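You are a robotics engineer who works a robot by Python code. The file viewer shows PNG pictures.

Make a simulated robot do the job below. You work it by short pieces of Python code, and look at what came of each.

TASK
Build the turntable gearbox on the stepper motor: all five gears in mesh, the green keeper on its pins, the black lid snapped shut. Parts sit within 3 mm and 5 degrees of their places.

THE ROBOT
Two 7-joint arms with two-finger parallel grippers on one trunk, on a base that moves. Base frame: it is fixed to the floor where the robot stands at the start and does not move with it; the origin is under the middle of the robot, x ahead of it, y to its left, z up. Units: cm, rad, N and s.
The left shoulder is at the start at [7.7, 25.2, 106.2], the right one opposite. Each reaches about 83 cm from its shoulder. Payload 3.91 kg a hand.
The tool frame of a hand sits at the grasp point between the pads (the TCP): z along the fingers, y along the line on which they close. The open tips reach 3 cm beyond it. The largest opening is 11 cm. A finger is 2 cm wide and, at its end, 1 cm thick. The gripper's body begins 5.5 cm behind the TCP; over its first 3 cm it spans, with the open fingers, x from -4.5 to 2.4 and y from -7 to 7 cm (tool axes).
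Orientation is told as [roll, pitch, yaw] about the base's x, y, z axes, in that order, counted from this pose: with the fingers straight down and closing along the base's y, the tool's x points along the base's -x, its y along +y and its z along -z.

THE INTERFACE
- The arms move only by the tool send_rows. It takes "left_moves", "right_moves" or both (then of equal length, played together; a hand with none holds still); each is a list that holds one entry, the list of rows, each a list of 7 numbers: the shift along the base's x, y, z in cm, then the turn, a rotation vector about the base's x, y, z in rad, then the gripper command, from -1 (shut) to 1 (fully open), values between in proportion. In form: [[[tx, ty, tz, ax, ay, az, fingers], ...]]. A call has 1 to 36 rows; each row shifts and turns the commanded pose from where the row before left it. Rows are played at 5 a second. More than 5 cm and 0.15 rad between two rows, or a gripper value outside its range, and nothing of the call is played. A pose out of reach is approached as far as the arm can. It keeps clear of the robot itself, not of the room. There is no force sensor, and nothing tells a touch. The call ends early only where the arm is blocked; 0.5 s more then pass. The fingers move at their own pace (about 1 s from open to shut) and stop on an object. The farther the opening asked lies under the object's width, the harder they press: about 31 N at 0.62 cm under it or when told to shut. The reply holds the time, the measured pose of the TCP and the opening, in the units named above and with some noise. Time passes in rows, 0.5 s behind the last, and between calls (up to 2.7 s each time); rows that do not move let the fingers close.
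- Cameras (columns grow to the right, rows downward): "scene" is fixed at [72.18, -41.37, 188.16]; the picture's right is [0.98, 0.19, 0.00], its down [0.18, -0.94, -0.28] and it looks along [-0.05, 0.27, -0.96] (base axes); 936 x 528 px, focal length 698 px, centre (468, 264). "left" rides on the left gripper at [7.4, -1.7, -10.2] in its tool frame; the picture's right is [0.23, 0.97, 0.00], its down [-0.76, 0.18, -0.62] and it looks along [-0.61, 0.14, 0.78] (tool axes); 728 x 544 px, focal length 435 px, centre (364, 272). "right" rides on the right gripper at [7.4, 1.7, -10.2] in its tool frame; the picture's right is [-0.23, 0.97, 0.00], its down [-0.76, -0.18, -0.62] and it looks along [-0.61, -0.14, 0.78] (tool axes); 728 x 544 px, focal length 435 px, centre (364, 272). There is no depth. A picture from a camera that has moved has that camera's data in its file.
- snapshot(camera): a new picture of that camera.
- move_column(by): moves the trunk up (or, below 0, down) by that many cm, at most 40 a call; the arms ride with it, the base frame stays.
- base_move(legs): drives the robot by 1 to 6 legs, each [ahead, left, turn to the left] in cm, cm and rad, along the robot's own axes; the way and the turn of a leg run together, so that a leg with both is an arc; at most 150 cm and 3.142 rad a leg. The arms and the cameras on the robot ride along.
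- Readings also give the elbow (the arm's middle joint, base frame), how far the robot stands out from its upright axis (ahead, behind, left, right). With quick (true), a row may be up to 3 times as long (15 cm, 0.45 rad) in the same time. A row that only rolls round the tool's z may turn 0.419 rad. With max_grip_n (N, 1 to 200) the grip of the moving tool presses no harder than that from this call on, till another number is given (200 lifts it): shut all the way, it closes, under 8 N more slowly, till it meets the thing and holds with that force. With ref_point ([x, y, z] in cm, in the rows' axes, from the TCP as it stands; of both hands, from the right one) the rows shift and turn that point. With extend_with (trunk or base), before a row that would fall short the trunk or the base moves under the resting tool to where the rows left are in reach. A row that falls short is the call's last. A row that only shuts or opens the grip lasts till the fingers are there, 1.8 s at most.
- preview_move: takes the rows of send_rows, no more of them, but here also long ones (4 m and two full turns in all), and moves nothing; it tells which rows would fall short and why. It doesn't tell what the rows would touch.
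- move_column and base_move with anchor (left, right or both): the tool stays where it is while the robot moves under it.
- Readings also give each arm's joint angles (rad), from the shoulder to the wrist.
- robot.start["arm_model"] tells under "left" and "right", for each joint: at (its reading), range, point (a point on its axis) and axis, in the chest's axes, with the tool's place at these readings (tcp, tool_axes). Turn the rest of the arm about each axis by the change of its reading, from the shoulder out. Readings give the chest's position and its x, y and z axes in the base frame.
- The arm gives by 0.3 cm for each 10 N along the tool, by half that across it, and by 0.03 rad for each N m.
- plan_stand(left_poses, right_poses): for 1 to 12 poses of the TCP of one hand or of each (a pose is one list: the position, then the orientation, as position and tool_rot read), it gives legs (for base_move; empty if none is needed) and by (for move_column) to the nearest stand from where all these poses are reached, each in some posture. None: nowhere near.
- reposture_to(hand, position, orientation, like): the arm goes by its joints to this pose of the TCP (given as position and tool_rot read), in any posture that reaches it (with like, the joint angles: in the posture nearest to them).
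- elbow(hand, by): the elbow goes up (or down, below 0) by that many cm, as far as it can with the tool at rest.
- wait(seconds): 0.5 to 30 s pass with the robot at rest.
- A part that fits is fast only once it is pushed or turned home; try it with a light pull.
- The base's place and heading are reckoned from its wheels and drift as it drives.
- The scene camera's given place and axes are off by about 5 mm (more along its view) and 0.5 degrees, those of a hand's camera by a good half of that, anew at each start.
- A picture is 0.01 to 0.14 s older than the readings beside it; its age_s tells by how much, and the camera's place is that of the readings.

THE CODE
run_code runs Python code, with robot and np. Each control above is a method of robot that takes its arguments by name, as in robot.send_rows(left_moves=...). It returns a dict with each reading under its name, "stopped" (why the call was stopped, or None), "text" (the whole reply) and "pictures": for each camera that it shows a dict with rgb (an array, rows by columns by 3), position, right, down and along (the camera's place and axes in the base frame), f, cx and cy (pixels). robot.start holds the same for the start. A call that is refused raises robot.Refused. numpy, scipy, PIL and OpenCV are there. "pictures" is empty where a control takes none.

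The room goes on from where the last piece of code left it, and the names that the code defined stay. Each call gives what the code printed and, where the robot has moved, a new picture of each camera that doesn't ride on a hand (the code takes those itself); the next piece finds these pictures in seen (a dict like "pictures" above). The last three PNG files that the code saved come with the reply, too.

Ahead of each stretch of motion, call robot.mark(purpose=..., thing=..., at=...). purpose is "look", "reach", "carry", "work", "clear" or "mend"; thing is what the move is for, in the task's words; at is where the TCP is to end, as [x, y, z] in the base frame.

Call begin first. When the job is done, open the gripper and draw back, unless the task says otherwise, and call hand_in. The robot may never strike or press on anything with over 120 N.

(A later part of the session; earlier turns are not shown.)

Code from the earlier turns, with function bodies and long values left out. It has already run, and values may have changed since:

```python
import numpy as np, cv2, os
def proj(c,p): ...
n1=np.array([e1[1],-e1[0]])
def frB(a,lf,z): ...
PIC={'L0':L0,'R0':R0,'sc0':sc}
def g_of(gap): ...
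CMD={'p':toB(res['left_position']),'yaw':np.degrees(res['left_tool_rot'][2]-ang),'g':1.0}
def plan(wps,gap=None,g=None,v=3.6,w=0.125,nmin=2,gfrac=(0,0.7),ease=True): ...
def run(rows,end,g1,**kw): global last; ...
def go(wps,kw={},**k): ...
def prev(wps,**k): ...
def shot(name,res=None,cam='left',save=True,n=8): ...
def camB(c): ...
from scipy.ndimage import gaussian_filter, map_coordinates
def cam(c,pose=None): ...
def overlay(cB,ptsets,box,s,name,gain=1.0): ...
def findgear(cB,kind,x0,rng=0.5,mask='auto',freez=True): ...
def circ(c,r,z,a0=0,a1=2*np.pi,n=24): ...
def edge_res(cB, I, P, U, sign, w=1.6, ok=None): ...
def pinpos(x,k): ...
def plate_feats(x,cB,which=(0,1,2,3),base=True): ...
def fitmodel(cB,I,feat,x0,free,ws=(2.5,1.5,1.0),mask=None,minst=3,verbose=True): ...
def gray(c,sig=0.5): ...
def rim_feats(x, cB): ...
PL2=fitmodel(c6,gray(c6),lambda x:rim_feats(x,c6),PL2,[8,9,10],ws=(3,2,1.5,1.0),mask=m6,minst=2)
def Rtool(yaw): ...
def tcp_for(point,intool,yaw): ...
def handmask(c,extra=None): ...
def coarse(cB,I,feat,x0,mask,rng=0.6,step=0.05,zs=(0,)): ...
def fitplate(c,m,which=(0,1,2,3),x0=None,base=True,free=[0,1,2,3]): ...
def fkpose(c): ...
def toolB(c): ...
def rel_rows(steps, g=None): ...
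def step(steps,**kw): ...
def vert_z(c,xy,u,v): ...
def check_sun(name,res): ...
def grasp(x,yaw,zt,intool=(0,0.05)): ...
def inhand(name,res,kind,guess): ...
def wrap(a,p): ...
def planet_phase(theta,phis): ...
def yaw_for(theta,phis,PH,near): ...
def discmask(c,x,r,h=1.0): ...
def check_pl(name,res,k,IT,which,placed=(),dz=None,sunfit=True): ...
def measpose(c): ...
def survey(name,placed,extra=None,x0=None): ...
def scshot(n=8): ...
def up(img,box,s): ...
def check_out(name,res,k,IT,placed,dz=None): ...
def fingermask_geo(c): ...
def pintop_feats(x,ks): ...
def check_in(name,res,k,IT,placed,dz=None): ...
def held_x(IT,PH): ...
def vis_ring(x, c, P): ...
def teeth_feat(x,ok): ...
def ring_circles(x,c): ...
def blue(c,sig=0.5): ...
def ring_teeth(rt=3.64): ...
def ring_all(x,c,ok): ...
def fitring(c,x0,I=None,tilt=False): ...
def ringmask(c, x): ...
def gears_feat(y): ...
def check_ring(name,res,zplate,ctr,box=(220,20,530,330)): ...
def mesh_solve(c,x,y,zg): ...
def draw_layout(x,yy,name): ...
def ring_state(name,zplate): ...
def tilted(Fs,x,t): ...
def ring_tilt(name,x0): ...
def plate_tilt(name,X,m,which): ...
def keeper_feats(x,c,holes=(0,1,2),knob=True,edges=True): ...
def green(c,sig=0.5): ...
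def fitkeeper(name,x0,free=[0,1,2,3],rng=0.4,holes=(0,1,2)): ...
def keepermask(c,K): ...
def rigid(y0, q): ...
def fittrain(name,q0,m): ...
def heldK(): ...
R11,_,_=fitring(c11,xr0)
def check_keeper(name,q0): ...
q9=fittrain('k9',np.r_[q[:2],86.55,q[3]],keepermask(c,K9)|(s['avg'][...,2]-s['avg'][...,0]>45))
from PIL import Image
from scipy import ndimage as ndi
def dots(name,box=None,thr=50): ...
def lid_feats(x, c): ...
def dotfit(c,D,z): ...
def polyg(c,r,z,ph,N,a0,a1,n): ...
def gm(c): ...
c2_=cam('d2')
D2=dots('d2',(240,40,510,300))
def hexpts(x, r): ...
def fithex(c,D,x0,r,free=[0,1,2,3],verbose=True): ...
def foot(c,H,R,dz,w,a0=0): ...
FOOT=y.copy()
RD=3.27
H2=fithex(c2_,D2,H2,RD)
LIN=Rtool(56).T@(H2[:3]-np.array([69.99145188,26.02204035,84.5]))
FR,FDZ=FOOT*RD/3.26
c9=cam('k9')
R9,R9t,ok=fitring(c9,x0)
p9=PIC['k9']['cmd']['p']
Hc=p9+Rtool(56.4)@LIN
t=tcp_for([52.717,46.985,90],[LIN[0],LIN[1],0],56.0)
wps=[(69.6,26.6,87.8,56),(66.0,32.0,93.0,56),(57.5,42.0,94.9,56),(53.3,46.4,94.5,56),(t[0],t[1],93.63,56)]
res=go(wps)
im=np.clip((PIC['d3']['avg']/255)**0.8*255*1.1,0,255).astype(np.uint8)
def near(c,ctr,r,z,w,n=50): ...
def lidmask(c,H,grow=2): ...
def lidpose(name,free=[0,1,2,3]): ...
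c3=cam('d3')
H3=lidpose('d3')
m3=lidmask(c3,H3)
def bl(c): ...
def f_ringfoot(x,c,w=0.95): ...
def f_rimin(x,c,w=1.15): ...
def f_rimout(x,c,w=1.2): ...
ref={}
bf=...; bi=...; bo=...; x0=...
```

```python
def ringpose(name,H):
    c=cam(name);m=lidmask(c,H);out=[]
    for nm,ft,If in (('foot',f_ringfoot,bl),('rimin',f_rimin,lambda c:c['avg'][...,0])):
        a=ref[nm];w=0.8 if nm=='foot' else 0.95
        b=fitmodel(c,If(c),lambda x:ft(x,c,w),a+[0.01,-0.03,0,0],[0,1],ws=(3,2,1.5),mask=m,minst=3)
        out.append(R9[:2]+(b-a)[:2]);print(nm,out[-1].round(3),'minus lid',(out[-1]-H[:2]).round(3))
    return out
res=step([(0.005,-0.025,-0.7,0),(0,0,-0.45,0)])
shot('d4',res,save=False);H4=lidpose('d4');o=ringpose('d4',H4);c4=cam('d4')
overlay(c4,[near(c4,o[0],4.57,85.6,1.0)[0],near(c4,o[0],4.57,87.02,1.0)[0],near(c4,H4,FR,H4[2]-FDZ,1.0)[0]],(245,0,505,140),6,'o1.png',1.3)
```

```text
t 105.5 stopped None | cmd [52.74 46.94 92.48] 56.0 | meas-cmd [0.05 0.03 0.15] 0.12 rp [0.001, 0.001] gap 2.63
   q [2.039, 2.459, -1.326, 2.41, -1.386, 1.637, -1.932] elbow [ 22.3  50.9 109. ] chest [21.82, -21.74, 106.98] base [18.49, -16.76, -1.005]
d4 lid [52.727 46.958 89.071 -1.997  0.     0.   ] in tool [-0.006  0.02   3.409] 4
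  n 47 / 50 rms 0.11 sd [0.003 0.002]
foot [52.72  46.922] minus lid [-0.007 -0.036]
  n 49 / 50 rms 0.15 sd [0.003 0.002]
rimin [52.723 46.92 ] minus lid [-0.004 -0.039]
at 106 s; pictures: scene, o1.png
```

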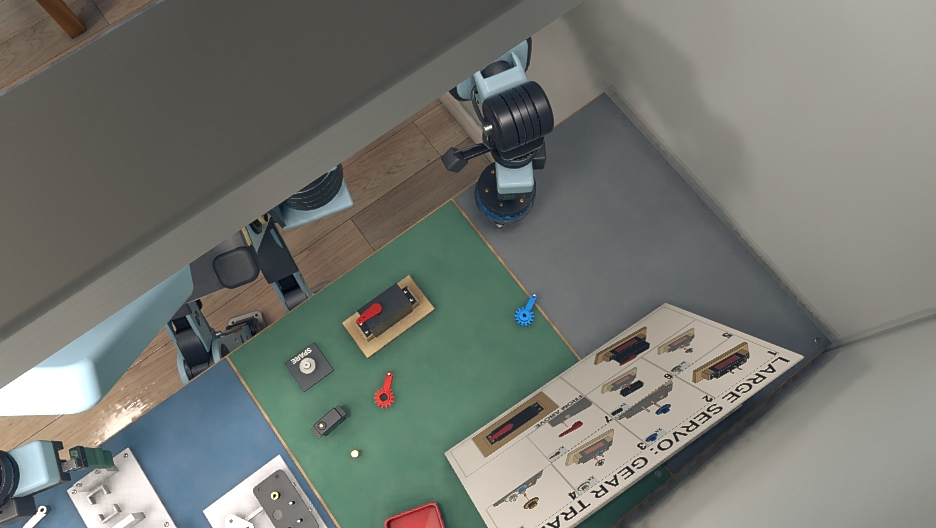

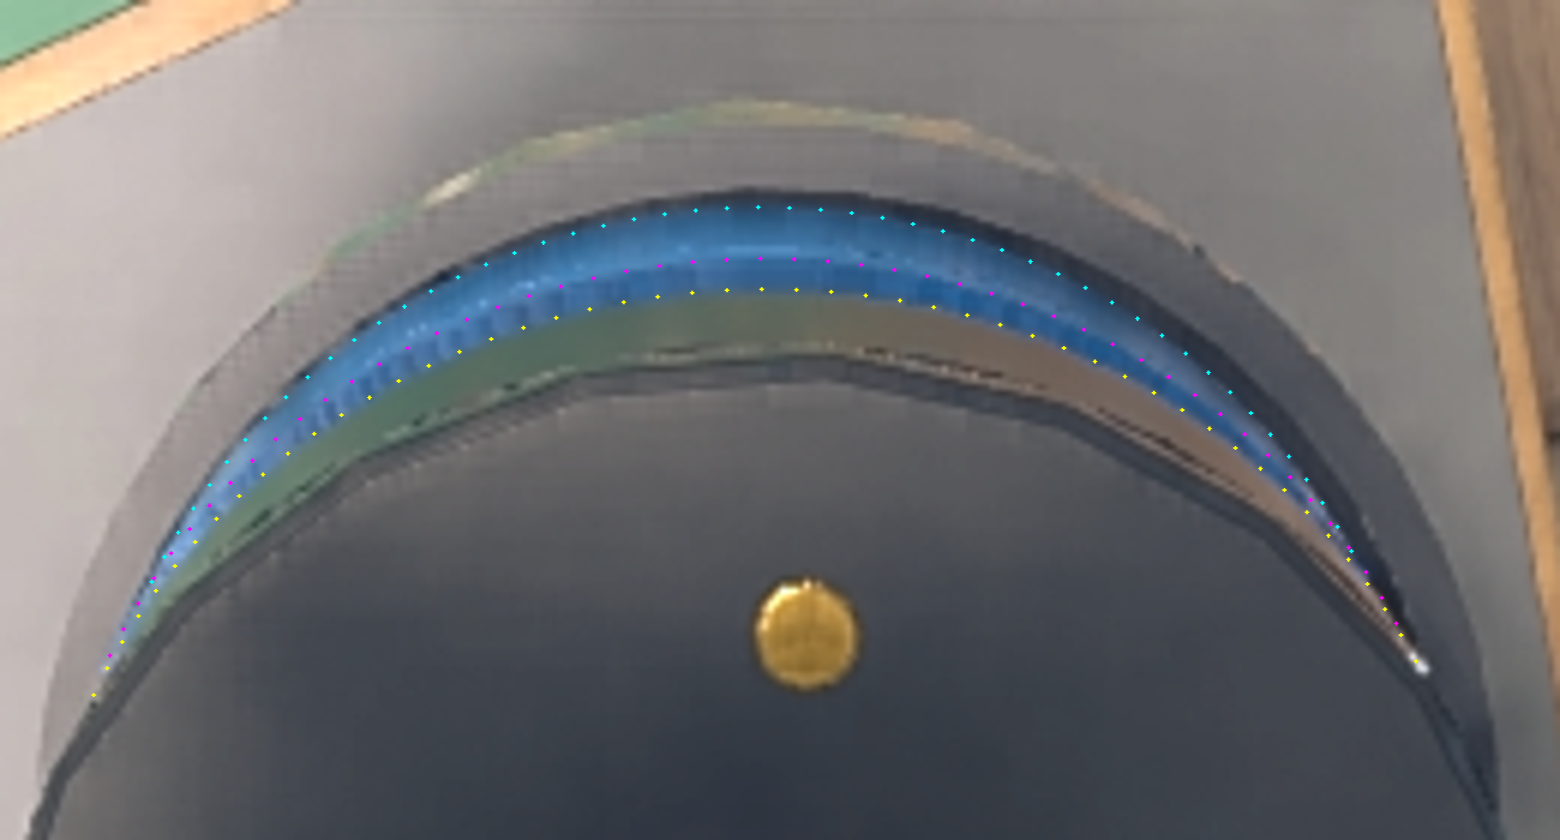

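```python
robot.mark(purpose='work',thing='black lid',at=[float(v) for v in frB(52.73,46.91,91.92)])
res=step([(-0.005,-0.03,-0.3,0),(0,0,-0.3,0),(0,0,-0.3,0),(0,0,-0.27,0)])
shot('d5',res,save=False);H5=lidpose('d5');H5t=lidpose('d5',[0,1,2,3,4,5]);c5=cam('d5')
def rimz(name,H,z0=0.0):
    c=cam(name);m=lidmask(c,H);out=[]
    for nm,ft,If,w in (('rimin',f_rimin,lambda c:c['avg'][...,0],1.1),('foot',f_ringfoot,bl,0.9)):
        a=ref[nm];x0=a+[0.01,-0.06,z0,0]
        o=coarse(c,gaussian_filter(If(c),0.6),lambda x:ft(x,c,w),x0,m,rng=0.2,zs=(0,));x0[:2]+=o[:2]
        b=fitmodel(c,If(c),lambda x:ft(x,c,w),x0,[0,1,2],ws=(2.5,2,1.5),mask=m,minst=3)
        print(nm,'centre',(R9[:2]+(b-a)[:2]).round(3),'dz',round(b[2]-a[2],3),'foot above shoulder',round(H[2]-FDZ-(87.02+b[2]-a[2]),3));out.append(b)
    return out
for n_,H_,z0 in (('d3',H3,0),('d4',H4,0),('d5',H5,-0.6)): print(n_);b=rimz(n_,H_,z0)
overlay(c5,[near(c5,b[0],4.655,b[0][2],1.1)[0],near(c5,H5,FR,H5[2]-FDZ,1.0,12)[0]],(245,0,505,140),6,'o1.png',1.3)
```

```text
t 106.6 stopped None | cmd [52.73 46.91 91.31] 56.0 | meas-cmd [-0.17  0.07  0.77] 0.06 rp [0.002, -0.005] gap 2.63
   q [2.037, 2.461, -1.347, 2.414, -1.403, 1.62, -1.93] elbow [ 22.3  50.9 109. ] chest [21.85, -21.86, 106.95] base [18.49, -16.76, -1.005]
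d5 lid [52.722 46.931 87.891 -1.996  0.     0.   ] in tool [-0.008  0.021  3.419] 4
d5 lid [ 5.2722e+01  4.6931e+01  8.7891e+01 -1.9960e+00 -2.0000e-03  0.0000e+00] in tool [-0.008  0.021  3.419] 4
d3
  n 48 / 50 rms 0.23 sd [0.003 0.004 0.035]
rimin centre [52.73  46.969] dz -0.062 foot above shoulder 1.781
  n 46 / 50 rms 0.27 sd [0.006 0.008 0.061]
foot centre [52.738 46.98 ] dz -0.135 foot above shoulder 1.854
d4
  n 48 / 50 rms 0.24 sd [0.003 0.005 0.033]
rimin centre [52.729 46.933] dz -0.096 foot above shoulder 0.665
  n 47 / 50 rms 0.20 sd [0.005 0.007 0.048]
foot centre [52.727 46.932] dz -0.075 foot above shoulder 0.644
d5
  n 46 / 50 rms 0.15 sd [0.003 0.005 0.032]
rimin centre [52.747 46.962] dz -0.781 foot above shoulder 0.17
  n 44 / 50 rms 0.13 sd [0.005 0.008 0.054]
foot centre [52.721 46.96 ] dz -0.573 foot above shoulder -0.038
at 107 s; pictures: scene, o1.png
```

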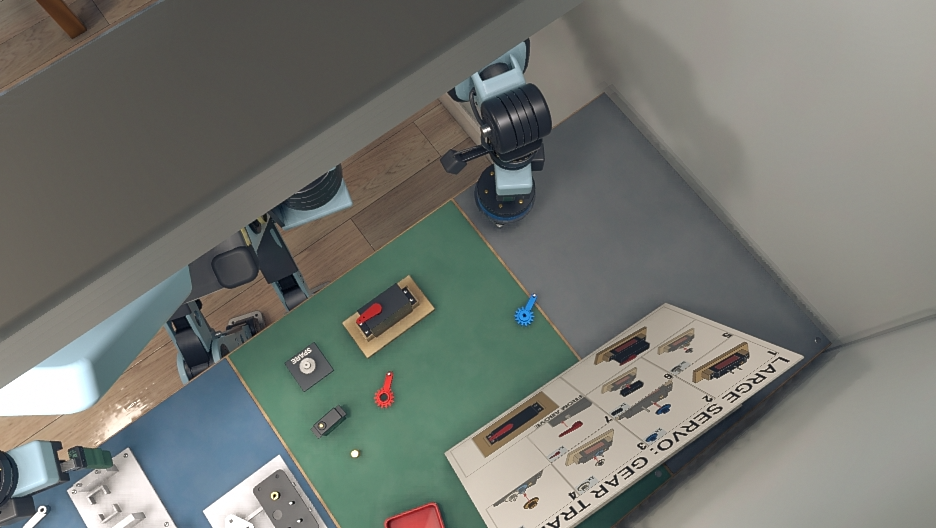

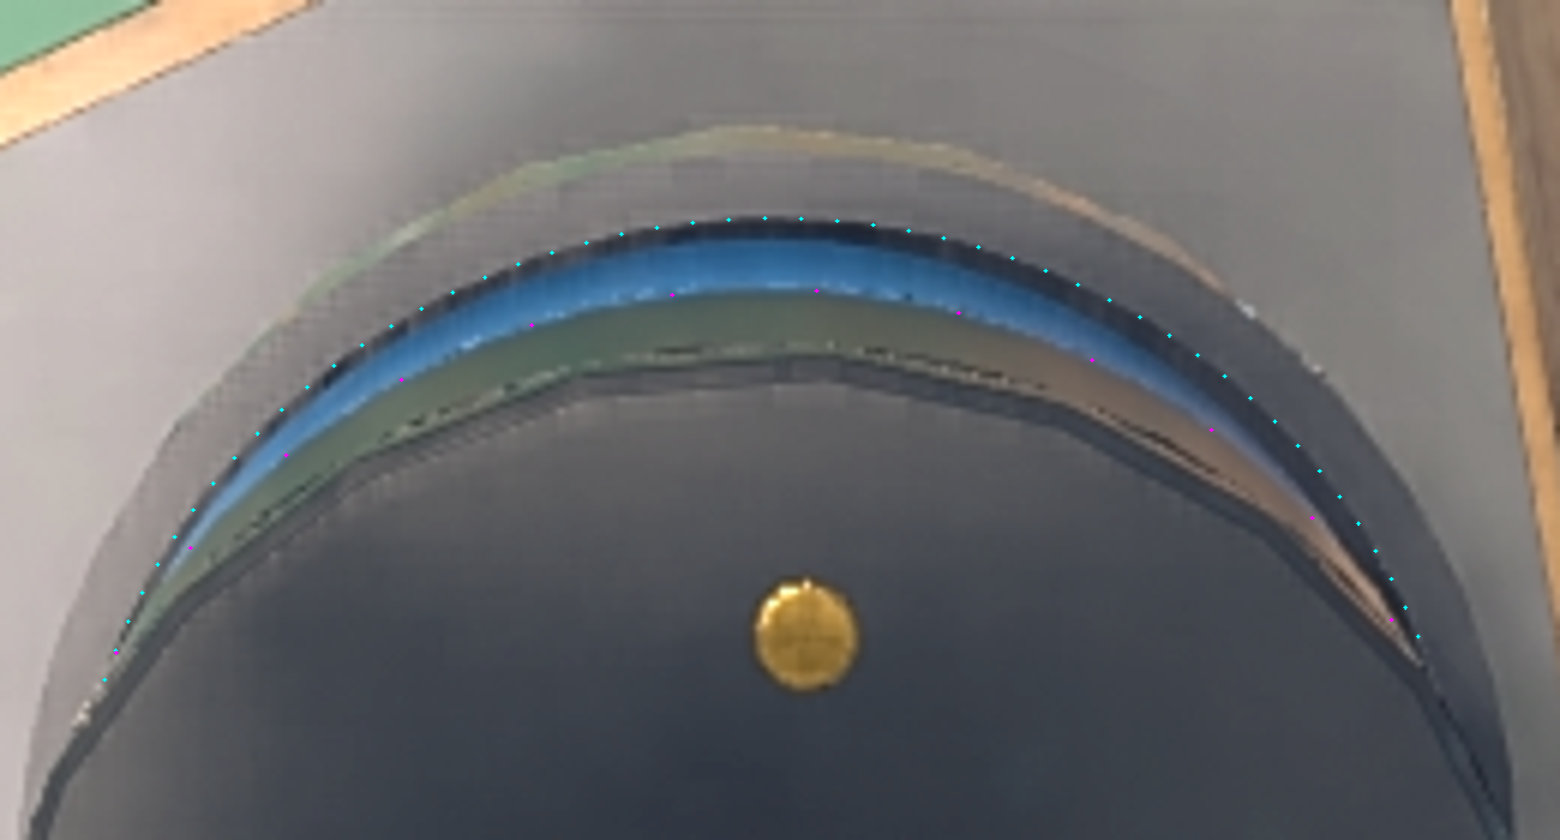

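```python
res=step([(0.03,-0.01,-0.35,0),(0.03,-0.01,-0.35,0)])
shot('d6',res,save=False);H6=lidpose('d6');c6=cam('d6')
b=rimz('d6',H6,-1.3)
def band(name):
    A=PIC[name]['avg'];B=A[...,2]-A[...,0];out=[]
    for u in (310,330,350,372,395,415,435):
        col=B[20:90,u-2:u+3].mean(1);w=np.clip((col-15)/(col.max()-15),0,1);out.append(round(float((w>0.0).astype(float)@np.minimum(w*1.6,1)),2))
    return out
for n_ in ('d4','d5','d6'): print(n_,band(n_))
im=np.vstack([np.array(Image.fromarray(np.clip(PIC[n_]['avg'][10:120,245:505]*1.4,0,255).astype(np.uint8)).resize((1560,660),Image.BICUBIC)) for n_ in ('d5','d6')])
Image.fromarray(im).save('o1.png')
```

```text
t 107.2 stopped None | cmd [52.79 46.89 90.61] 56.0 | meas-cmd [-0.13  0.2   1.43] 0.12 rp [0.001, -0.008] gap 2.64
   q [2.035, 2.461, -1.351, 2.414, -1.408, 1.614, -1.93] elbow [ 22.   51.3 109. ] chest [21.79, -21.89, 106.88] base [18.49, -16.76, -1.005]
d6 lid [52.782 46.918 87.258 -1.996  0.     0.   ] in tool [-0.014  0.025  3.352] 4
  n 46 / 50 rms 0.18 sd [0.003 0.005 0.034]
rimin centre [52.798 46.941] dz -1.412 foot above shoulder 0.168
  n 45 / 50 rms 0.14 sd [0.005 0.008 0.051]
foot centre [52.774 46.93 ] dz -1.154 foot above shoulder -0.09
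d4 [13.01, 13.84, 14.39, 14.18, 13.83, 12.59, 9.79]
d5 [7.64, 8.78, 9.1, 9.35, 8.9, 8.12, 6.52]
d6 [7.98, 8.99, 9.39, 9.68, 9.3, 8.29, 6.55]
at 107 s; pictures: scene, o1.png
```

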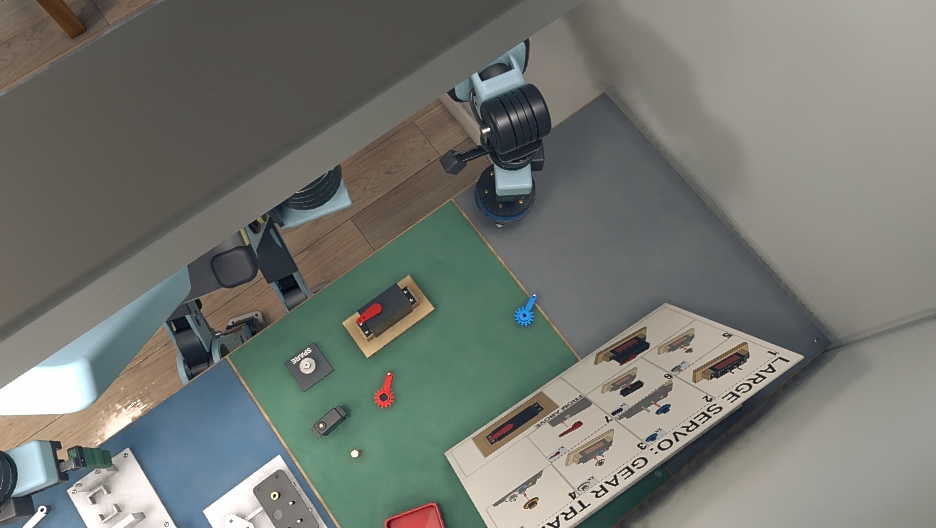

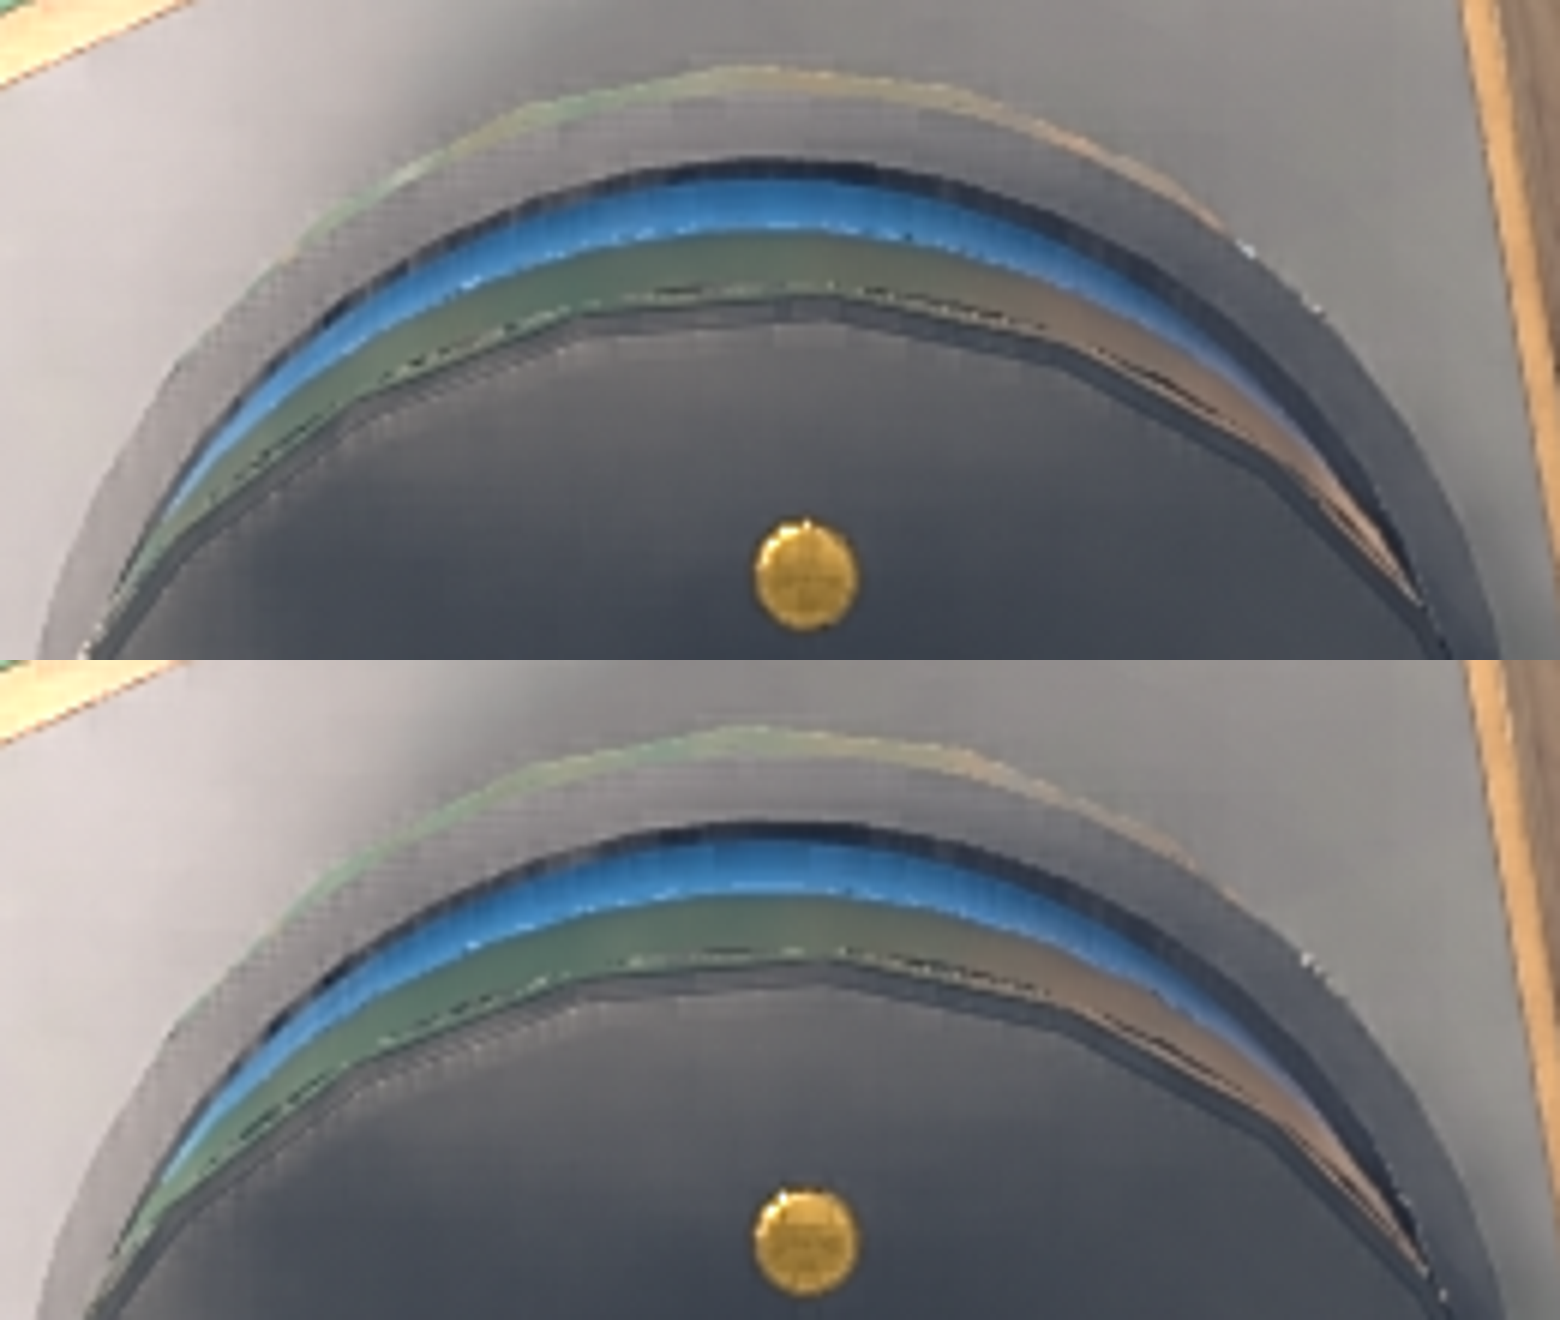

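```python
res=step([(-0.03,0.015,0.7,0),(-0.03,0.015,0.55,0),(0,0,0.35,0)])
shot('d7',res,save=False);H7=lidpose('d7');c7=cam('d7')
b=rimz('d7',H7,0)
for n_ in ('d4','d5','d6','d7'): print(n_,band(n_))
im=np.vstack([np.array(Image.fromarray(np.clip(PIC[n_]['avg'][10:120,245:505]*1.4,0,255).astype(np.uint8)).resize((1560,660),Image.BICUBIC)) for n_ in ('d5','d7')])
Image.fromarray(im).save('o1.png')
```

```text
t 108.2 stopped None | cmd [52.73 46.92 92.21] 56.0 | meas-cmd [-0.09  0.01  0.01] 0.01 rp [0.0, 0.001] gap 2.63
   q [2.044, 2.461, -1.34, 2.412, -1.395, 1.632, -1.93] elbow [ 22.1  50.8 109.1] chest [21.92, -21.79, 107.02] base [18.49, -16.77, -1.005]
d7 lid [52.721 46.944 88.866 -1.996  0.     0.   ] in tool [-0.01   0.024  3.344] 4
  n 48 / 50 rms 0.15 sd [0.003 0.004 0.031]
rimin centre [52.719 46.925] dz -0.17 foot above shoulder 0.533
  n 46 / 50 rms 0.16 sd [0.004 0.008 0.05 ]
foot centre [52.716 46.967] dz 0.398 foot above shoulder -0.034
d4 [13.01, 13.84, 14.39, 14.18, 13.83, 12.59, 9.79]
d5 [7.64, 8.78, 9.1, 9.35, 8.9, 8.12, 6.52]
d6 [7.98, 8.99, 9.39, 9.68, 9.3, 8.29, 6.55]
d7 [7.86, 8.86, 9.62, 9.71, 9.08, 8.06, 6.57]
at 108 s; pictures: scene, o1.png
```

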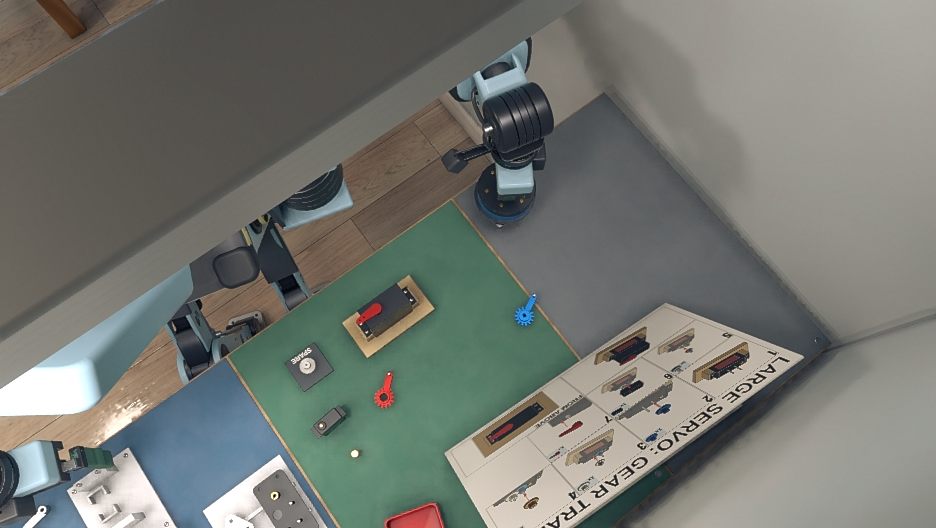

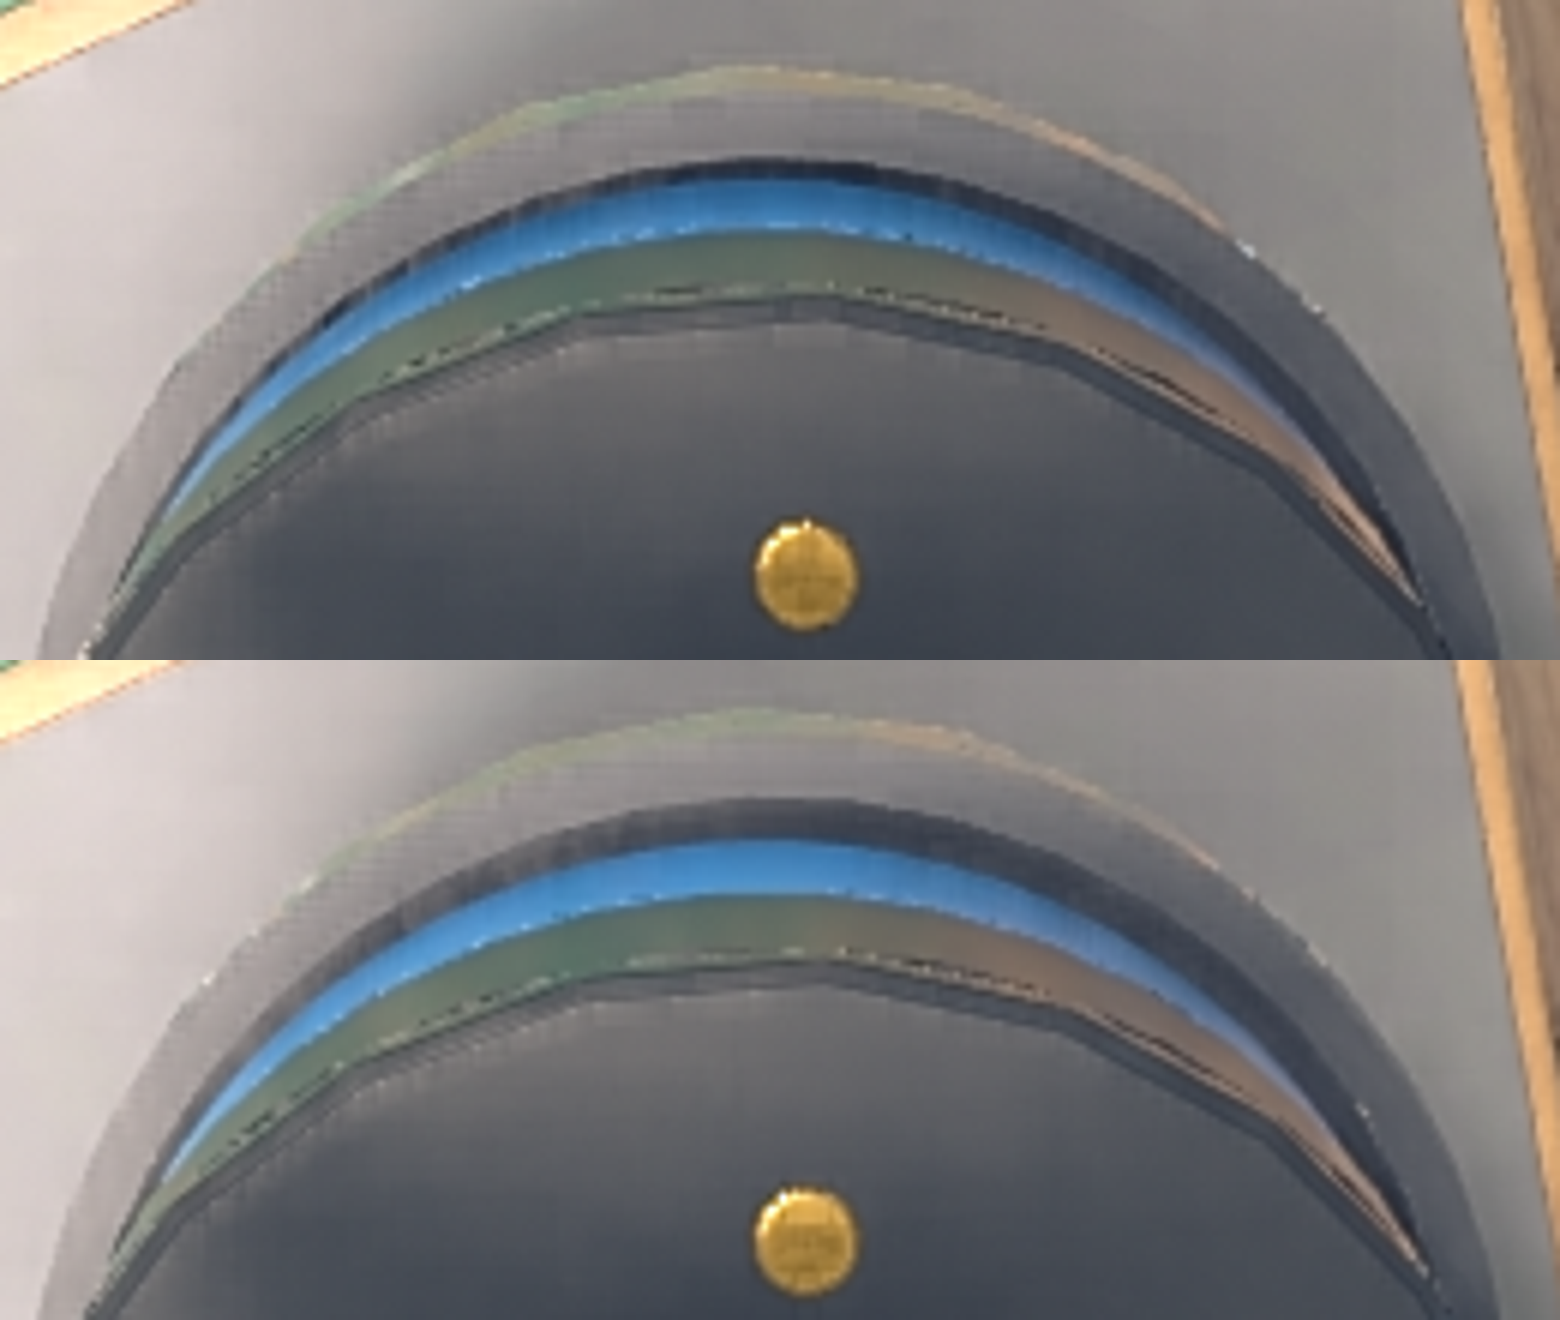

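```python
def gapfit(name,H,dzp,lift):
    c=cam(name);m=lidmask(c,H)
    a=ref['rimin'];b=fitmodel(c,c['avg'][...,0],lambda x:f_rimin(x,c,1.1),np.r_[H[0]-0.07,H[1]-0.02,a[2]+dzp,a[3]],[0,1],ws=(3,2,1.5),mask=m,verbose=False)
    a=ref['foot'];r=fitmodel(c,bl(c),lambda x:f_ringfoot(x,c,0.9),np.r_[H[0],H[1],a[2]+dzp+lift,a[3]],[0,1],ws=(3,2,1.5),mask=m,verbose=False)
    print(name,'plate',b[:2].round(3),'ring',r[:2].round(3),'lid',H[:2].round(3),'ring-plate',(r-b)[:2].round(3))
gapfit('d4',H4,-0.08,0);gapfit('d5',H5,-0.67,0);gapfit('d6',H6,-1.3,0)
for lift in (0.25,0.35,0.45): gapfit('d7',H7,0.3-lift,lift)
# hand motion from the fixed mat and bench edges
def lineoff(name,ref_='d5'):
    out=[]
    for box in ((60,0,260,100),(470,0,520,110)):
        a=PIC[ref_]['avg'][box[1]:box[3],box[0]:box[2],0].astype(np.float32);b=PIC[name]['avg'][box[1]:box[3],box[0]:box[2],0].astype(np.float32)
        out.append(np.round(cv2.phaseCorrelate(a,b)[0],2))
    return out
```

```text
d4 plate [52.653 46.92 ] ring [52.734 46.922] lid [52.727 46.958] ring-plate [0.081 0.003]
d5 plate [52.666 46.937] ring [52.734 46.964] lid [52.722 46.931] ring-plate [0.068 0.027]
d6 plate [52.718 46.915] ring [52.79  46.941] lid [52.782 46.918] ring-plate [0.072 0.027]
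d7 plate [52.635 46.886] ring [52.73 46.97] lid [52.721 46.944] ring-plate [0.094 0.084]
d7 plate [52.639 46.9  ] ring [52.73 46.97] lid [52.721 46.944] ring-plate [0.09  0.071]
d7 plate [52.643 46.912] ring [52.73 46.97] lid [52.721 46.944] ring-plate [0.087 0.058]
at 108 s; pictures: none, as the robot has not moved
```

```python
res=step([(-0.08,-0.06,-0.08,0),(0,0,-0.27,0),(0,0,-0.24,0)])
shot('d8',res,save=False);H8=lidpose('d8');c8=cam('d8')
b=rimz('d8',H8,-0.3);gapfit('d8',H8,91.62-91.91,0)
for n_ in ('d5','d6','d7','d8'): print(n_,band(n_))
im=np.vstack([np.array(Image.fromarray(np.clip(PIC[n_]['avg'][10:120,245:505]*1.4,0,255).astype(np.uint8)).resize((1560,660),Image.BICUBIC)) for n_ in ('d6','d8')])
Image.fromarray(im).save('o1.png')
```

```text
t 109.2 stopped None | cmd [52.65 46.86 91.62] 56.0 | meas-cmd [0.06 0.11 0.3 ] 0.06 rp [0.001, -0.009] gap 2.63
   q [2.042, 2.463, -1.347, 2.419, -1.405, 1.621, -1.929] elbow [ 22.2  51.3 109.2] chest [21.86, -21.78, 107.15] base [18.49, -16.76, -1.005]
d8 lid [52.642 46.887 88.273 -1.996  0.     0.   ] in tool [-0.013  0.024  3.347] 4
  n 45 / 50 rms 0.14 sd [0.003 0.005 0.031]
rimin centre [52.682 46.931] dz -0.358 foot above shoulder 0.129
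  n 45 / 50 rms 0.17 sd [0.005 0.008 0.053]
foot centre [52.645 46.909] dz -0.243 foot above shoulder 0.014
d8 plate [52.603 46.911] ring [52.653 46.906] lid [52.642 46.887] ring-plate [ 0.05  -0.005]
d5 [7.64, 8.78, 9.1, 9.35, 8.9, 8.12, 6.52]
d6 [7.98, 8.99, 9.39, 9.68, 9.3, 8.29, 6.55]
d7 [7.86, 8.86, 9.62, 9.71, 9.08, 8.06, 6.57]
d8 [7.67, 8.98, 9.47, 9.53, 9.04, 8.13, 6.71]
at 109 s; pictures: scene, o1.png
```

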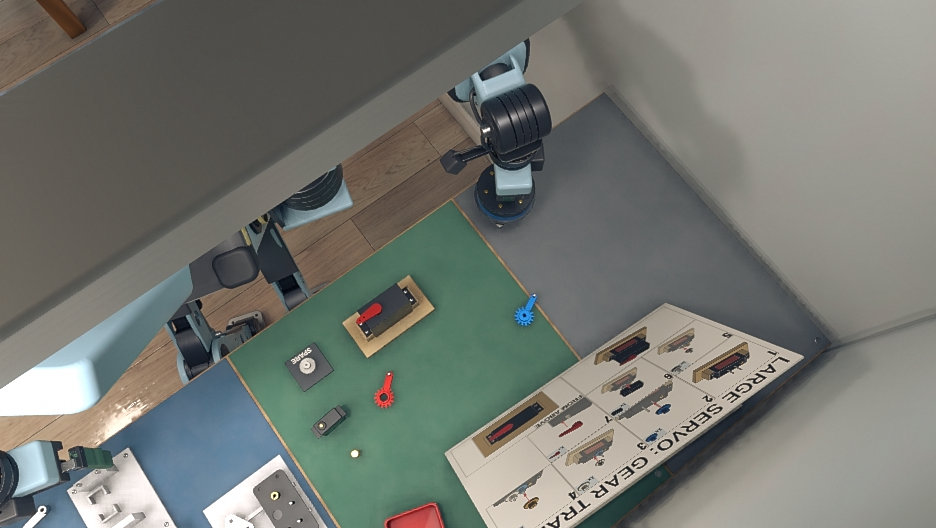

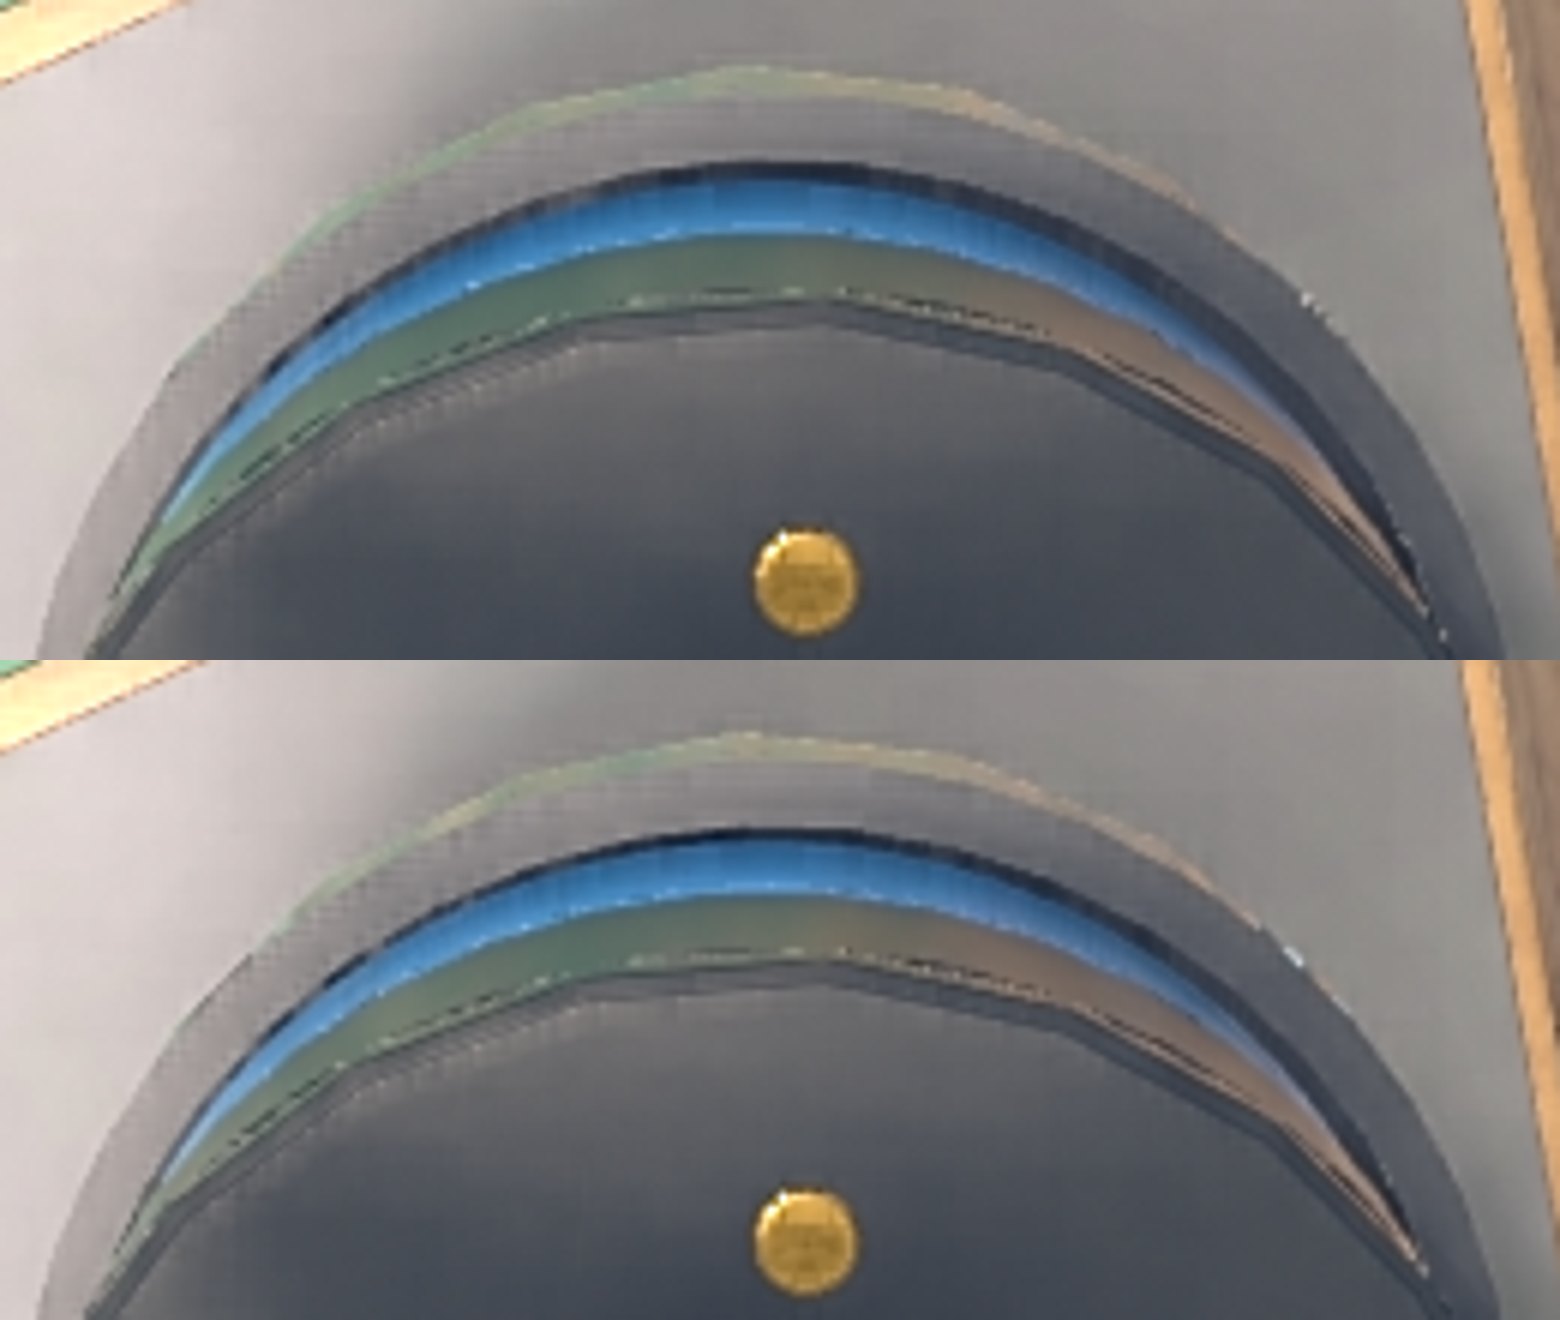

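```python
P0=CMD['p'].copy();end=(P0[0]-2.5,P0[1]-6.5,104.5,56.0)
wps=[(P0[0],P0[1],94.6,56.0),(P0[0]-0.6,P0[1]-1.6,99.5,56.0),end]
prev(wps,gap=9.0)
```

```text
6 every row is in reach
at 109 s; pictures: scene
```

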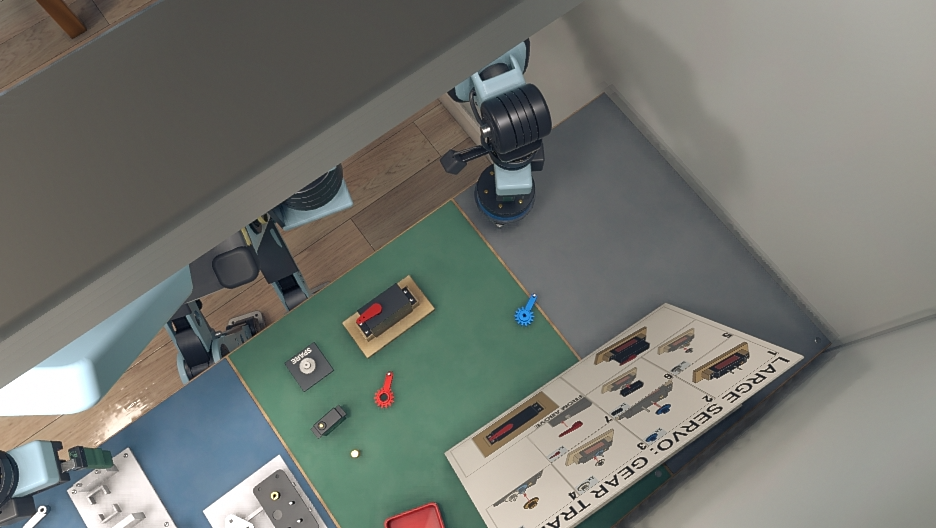

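```python
end=(P0[0]-2.5,P0[1]-7.5,102.5,56.0)
robot.mark(purpose='clear',thing='black lid',at=[float(v) for v in frB(*end[:3])])
r1,e1,g1=rel_rows([(0.02,0.02,0.27,0),(0,0,0.03,0,g_of(3.6)),(0,0,0.03,0,g_of(4.4)),(0,0,0.1,0,g_of(4.8))])
save=dict(CMD);CMD['p']=e1[:3].copy();CMD['g']=g1
r2,e2,g2=plan([(e1[0],e1[1],94.6,56.0),(e1[0]-0.6,e1[1]-1.8,98.8,56.0),end],gap=11.0,gfrac=(0.1,0.9))
CMD.update(save)
res=run(r1+r2,e2,g2)
shot('d9',res,save=False)
im=np.clip((PIC['d9']['avg']/255)**0.8*255*1.1,0,255).astype(np.uint8)
Image.fromarray(im).resize((1456,1088),Image.LANCZOS).save('d9f.png')
```

```text
Traceback (most recent call last):
  File "code103", line 5, in <module>
    r2,e2,g2=plan([(e1[0],e1[1],94.6,56.0),(e1[0]-0.6,e1[1]-1.8,98.8,56.0),end],gap=11.0,gfrac=(0.1,0.9))
             ~~~~^^^^^^^^^^^^^^^^^^^^^^^^^^^^^^^^^^^^^^^^^^^^^^^^^^^^^^^^^^^^^^^^^^^^^^^^^^^^^^^^^^^^^^^^
  File "code11", line 25, in plan
    rows.append([float(x) for x in list(vB(d[:3]))+[0,0,np.radians(d[3]),CMD['g']+(g1-CMD['g'])*fr]])
                                        ~~^^^^^^^
  File "code11", line 7, in vB
    def vB(d): q=d[0]*n1+d[1]*e1; return np.array([q[0],q[1],d[2]])
                 ~~~~~~~^~~~~~~~
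ValueError: operands could not be broadcast together with shapes (2,) (4,)
at 109 s; pictures: none, as the robot has not moved
```

```python
e1=np.array([-n1[1],n1[0]]);CMD.update(save)
print(n1,e1,CMD)
print(camB(PIC['d1'])['position'].round(2),'(was 67.18 19.65 99.13)')
print(np.round(r1,3))
```

```text
[ 0.74084236 -0.67167894] [0.67167894 0.74084236] {'p': array([52.65486483, 46.8623036 , 91.62      ]), 'yaw': 56.0, 'g': -1.0}
[67.18 19.65 99.13] (was 67.18 19.65 99.13)
[[ 0.028  0.001  0.27   0.     0.     0.    -1.   ]
 [ 0.     0.     0.03   0.     0.     0.    -0.345]
 [ 0.     0.     0.03   0.     0.     0.    -0.2  ]
 [ 0.     0.     0.1    0.     0.     0.    -0.127]]
at 109 s; pictures: none, as the robot has not moved
```

```python
end_=(P0[0]-2.5,P0[1]-7.5,102.5,56.0)
robot.mark(purpose='clear',thing='black lid',at=[float(v) for v in frB(*end_[:3])])
rowsA,endA,gA=rel_rows([(0.02,0.02,0.27,0),(0,0,0.03,0,g_of(3.6)),(0,0,0.03,0,g_of(4.4)),(0,0,0.1,0,g_of(4.8))])
cmd_keep=dict(CMD);CMD['p']=endA[:3].copy();CMD['g']=gA
try:
    rowsB,endB,gB=plan([(endA[0],endA[1],94.6,56.0),(endA[0]-0.6,endA[1]-1.8,98.8,56.0),end_],gap=11.0,gfrac=(0.1,0.9))
finally:
    CMD.update(cmd_keep)
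print(np.round(rowsA+rowsB,2))
res=run(rowsA+rowsB,endB,gB)
shot('d9',res,save=False)
im=np.clip((PIC['d9']['avg']/255)**0.8*255*1.1,0,255).astype(np.uint8)
Image.fromarray(im).resize((1456,1088),Image.LANCZOS).save('d9f.png')
```

```text
[[ 0.03  0.    0.27  0.    0.    0.   -1.  ]
 [ 0.    0.    0.03  0.    0.    0.   -0.35]
 [ 0.    0.    0.03  0.    0.    0.   -0.2 ]
 [ 0.    0.    0.1   0.    0.    0.   -0.13]
 [ 0.    0.    1.56  0.    0.    0.   -0.03]
 [-0.36 -0.2   2.77  0.    0.    0.    0.2 ]
 [-1.28 -0.72  2.41  0.    0.    0.    0.44]
 [-1.81 -1.01  1.91  0.    0.    0.    0.67]
 [-2.18 -1.22  1.32  0.    0.    0.    0.91]
 [-1.29 -0.72  0.48  0.    0.    0.    1.  ]]
t 112.2 stopped None | cmd [ 50.15  39.36 102.5 ] 56.0 | meas-cmd [0.08 0.28 0.23] 0.18 rp [0.0, 0.0] gap 10.95
   q [1.957, 2.426, -0.801, 2.515, -0.948, 1.819, -1.674] elbow [ 23.2  51.4 112.8] chest [21.8, -21.83, 107.26] base [18.49, -16.76, -1.005]
at 112 s; pictures: scene, d9f.png
```

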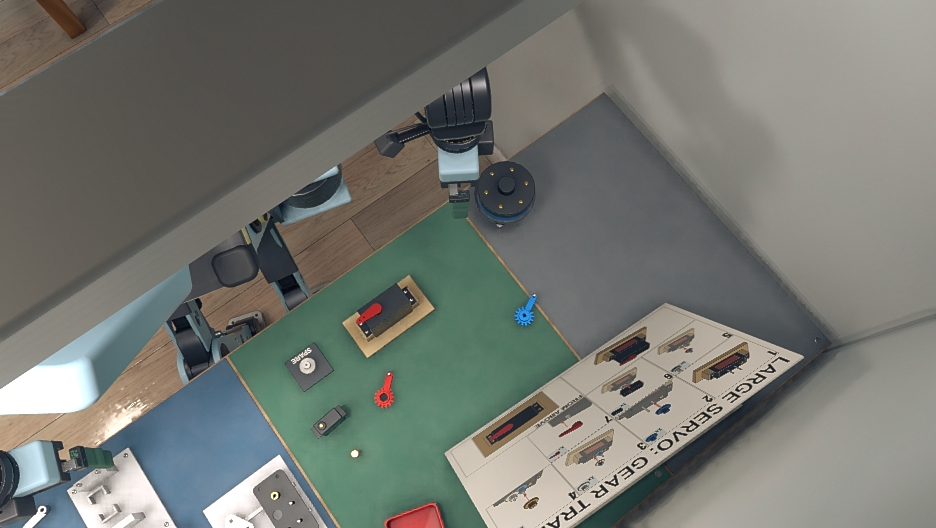

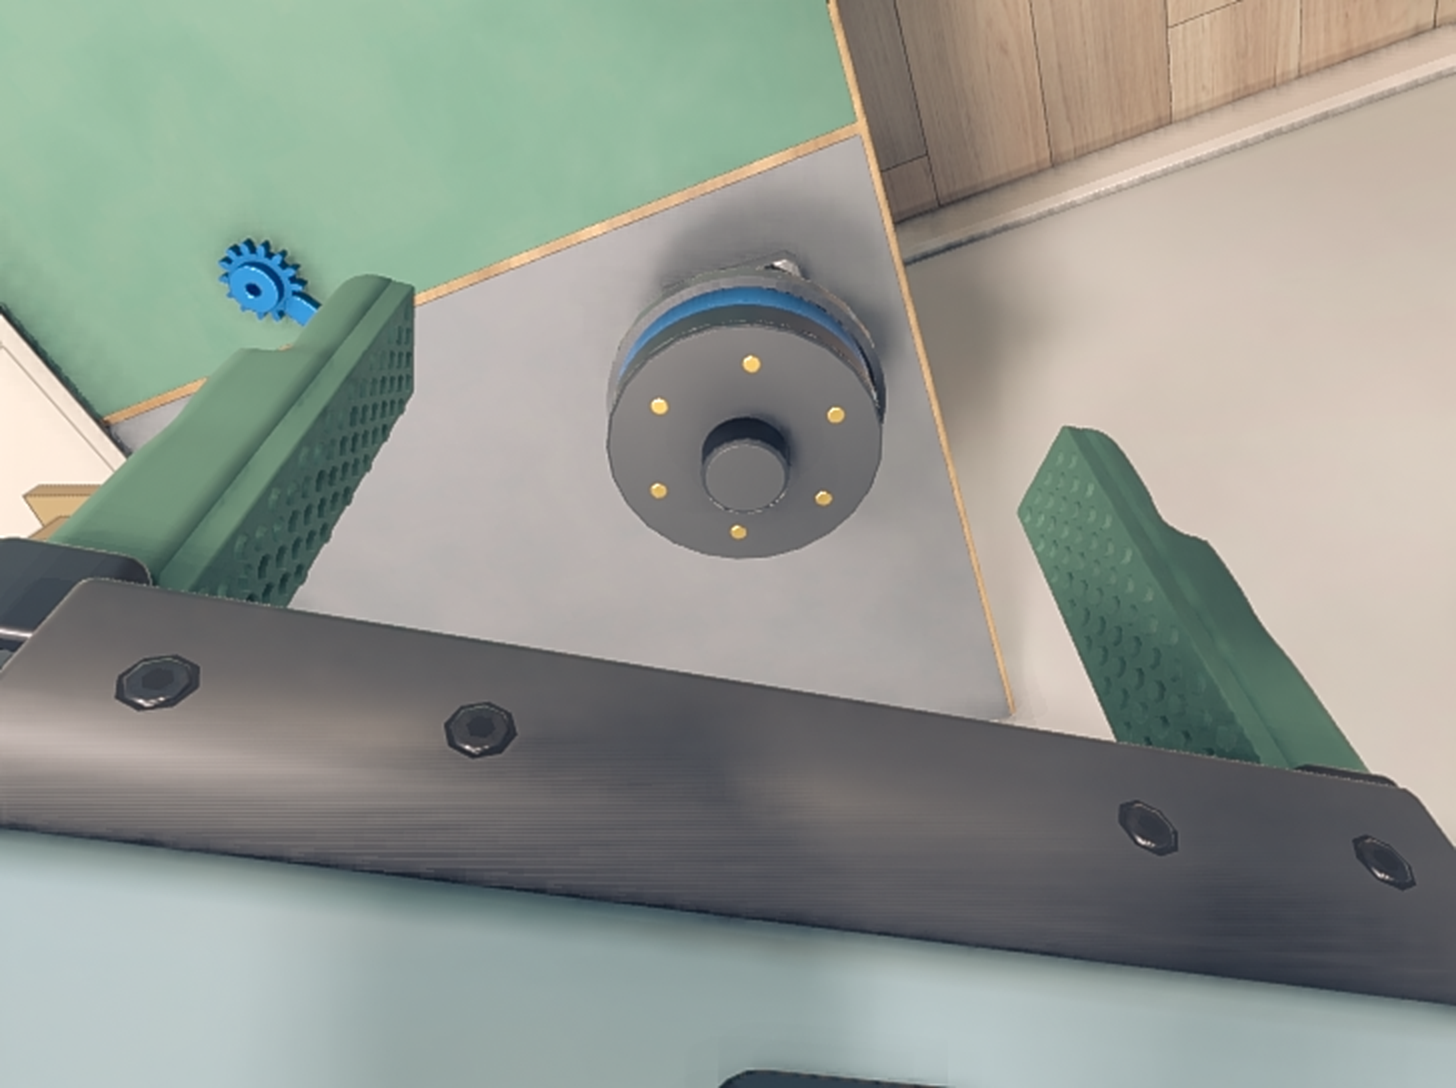

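```python
cF=cam('d9');DF=dots('d9',(305,165,445,280),thr=60);print(DF.round(1))
HF=fithex(cF,DF,[52.7,46.7,88.5,-1.997,0,0],RD);HFt=fithex(cF,DF,HF,RD,[0,1,2,3,4,5])
print(HF.round(3),'tilt deg',np.degrees(HFt[4:]).round(2))
zf=HF[2]-FDZ;zp=zf-(87.02-85.6)
pc=HF[:2]-[0.04,0.02]
overlay(cF,[near(cF,HF,FR,zf,1.2,16)[0],near(cF,HF,4.57,zp+0.19,1.1,16)[0],near(cF,pc,4.978,zp+0.19,1.4,20)[0]],(290,115,455,290),8,'o1.png',1.4)
sc=np.mean([robot.snapshot(camera='scene')['pictures']['scene']['rgb'].astype(np.float32) for i in range(6)],axis=0)
s0=robot.start['pictures']['scene']['rgb']
Image.fromarray(np.vstack([s0,sc.astype(np.uint8)])).resize((1404,1584),Image.LANCZOS).save('o2.png')
Image.fromarray(np.clip(sc[145:245,455:555]*1.7,0,255).astype(np.uint8)).resize((1000,1000),Image.BICUBIC).save('o3.png')
```

```text
[[375.8 182.2  66.3]
 [329.8 203.5  59.3]
 [418.  207.6  58.7]
 [329.4 245.4  51.5]
 [411.8 249.2  49.6]
 [369.2 266.1  48.5]]
  res [-0.06  0.1  -0.14 -0.16  0.06  0.12  0.08 -0.02 -0.   -0.01  0.08 -0.04]
  res [ 0.01  0.06 -0.08 -0.13  0.04  0.03  0.06  0.08 -0.07 -0.06  0.03  0.02]
[52.819 46.959 88.323 -1.991  0.     0.   ] tilt deg [0.34 0.05]
at 112 s; pictures: o1.png, o2.png, o3.png
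```

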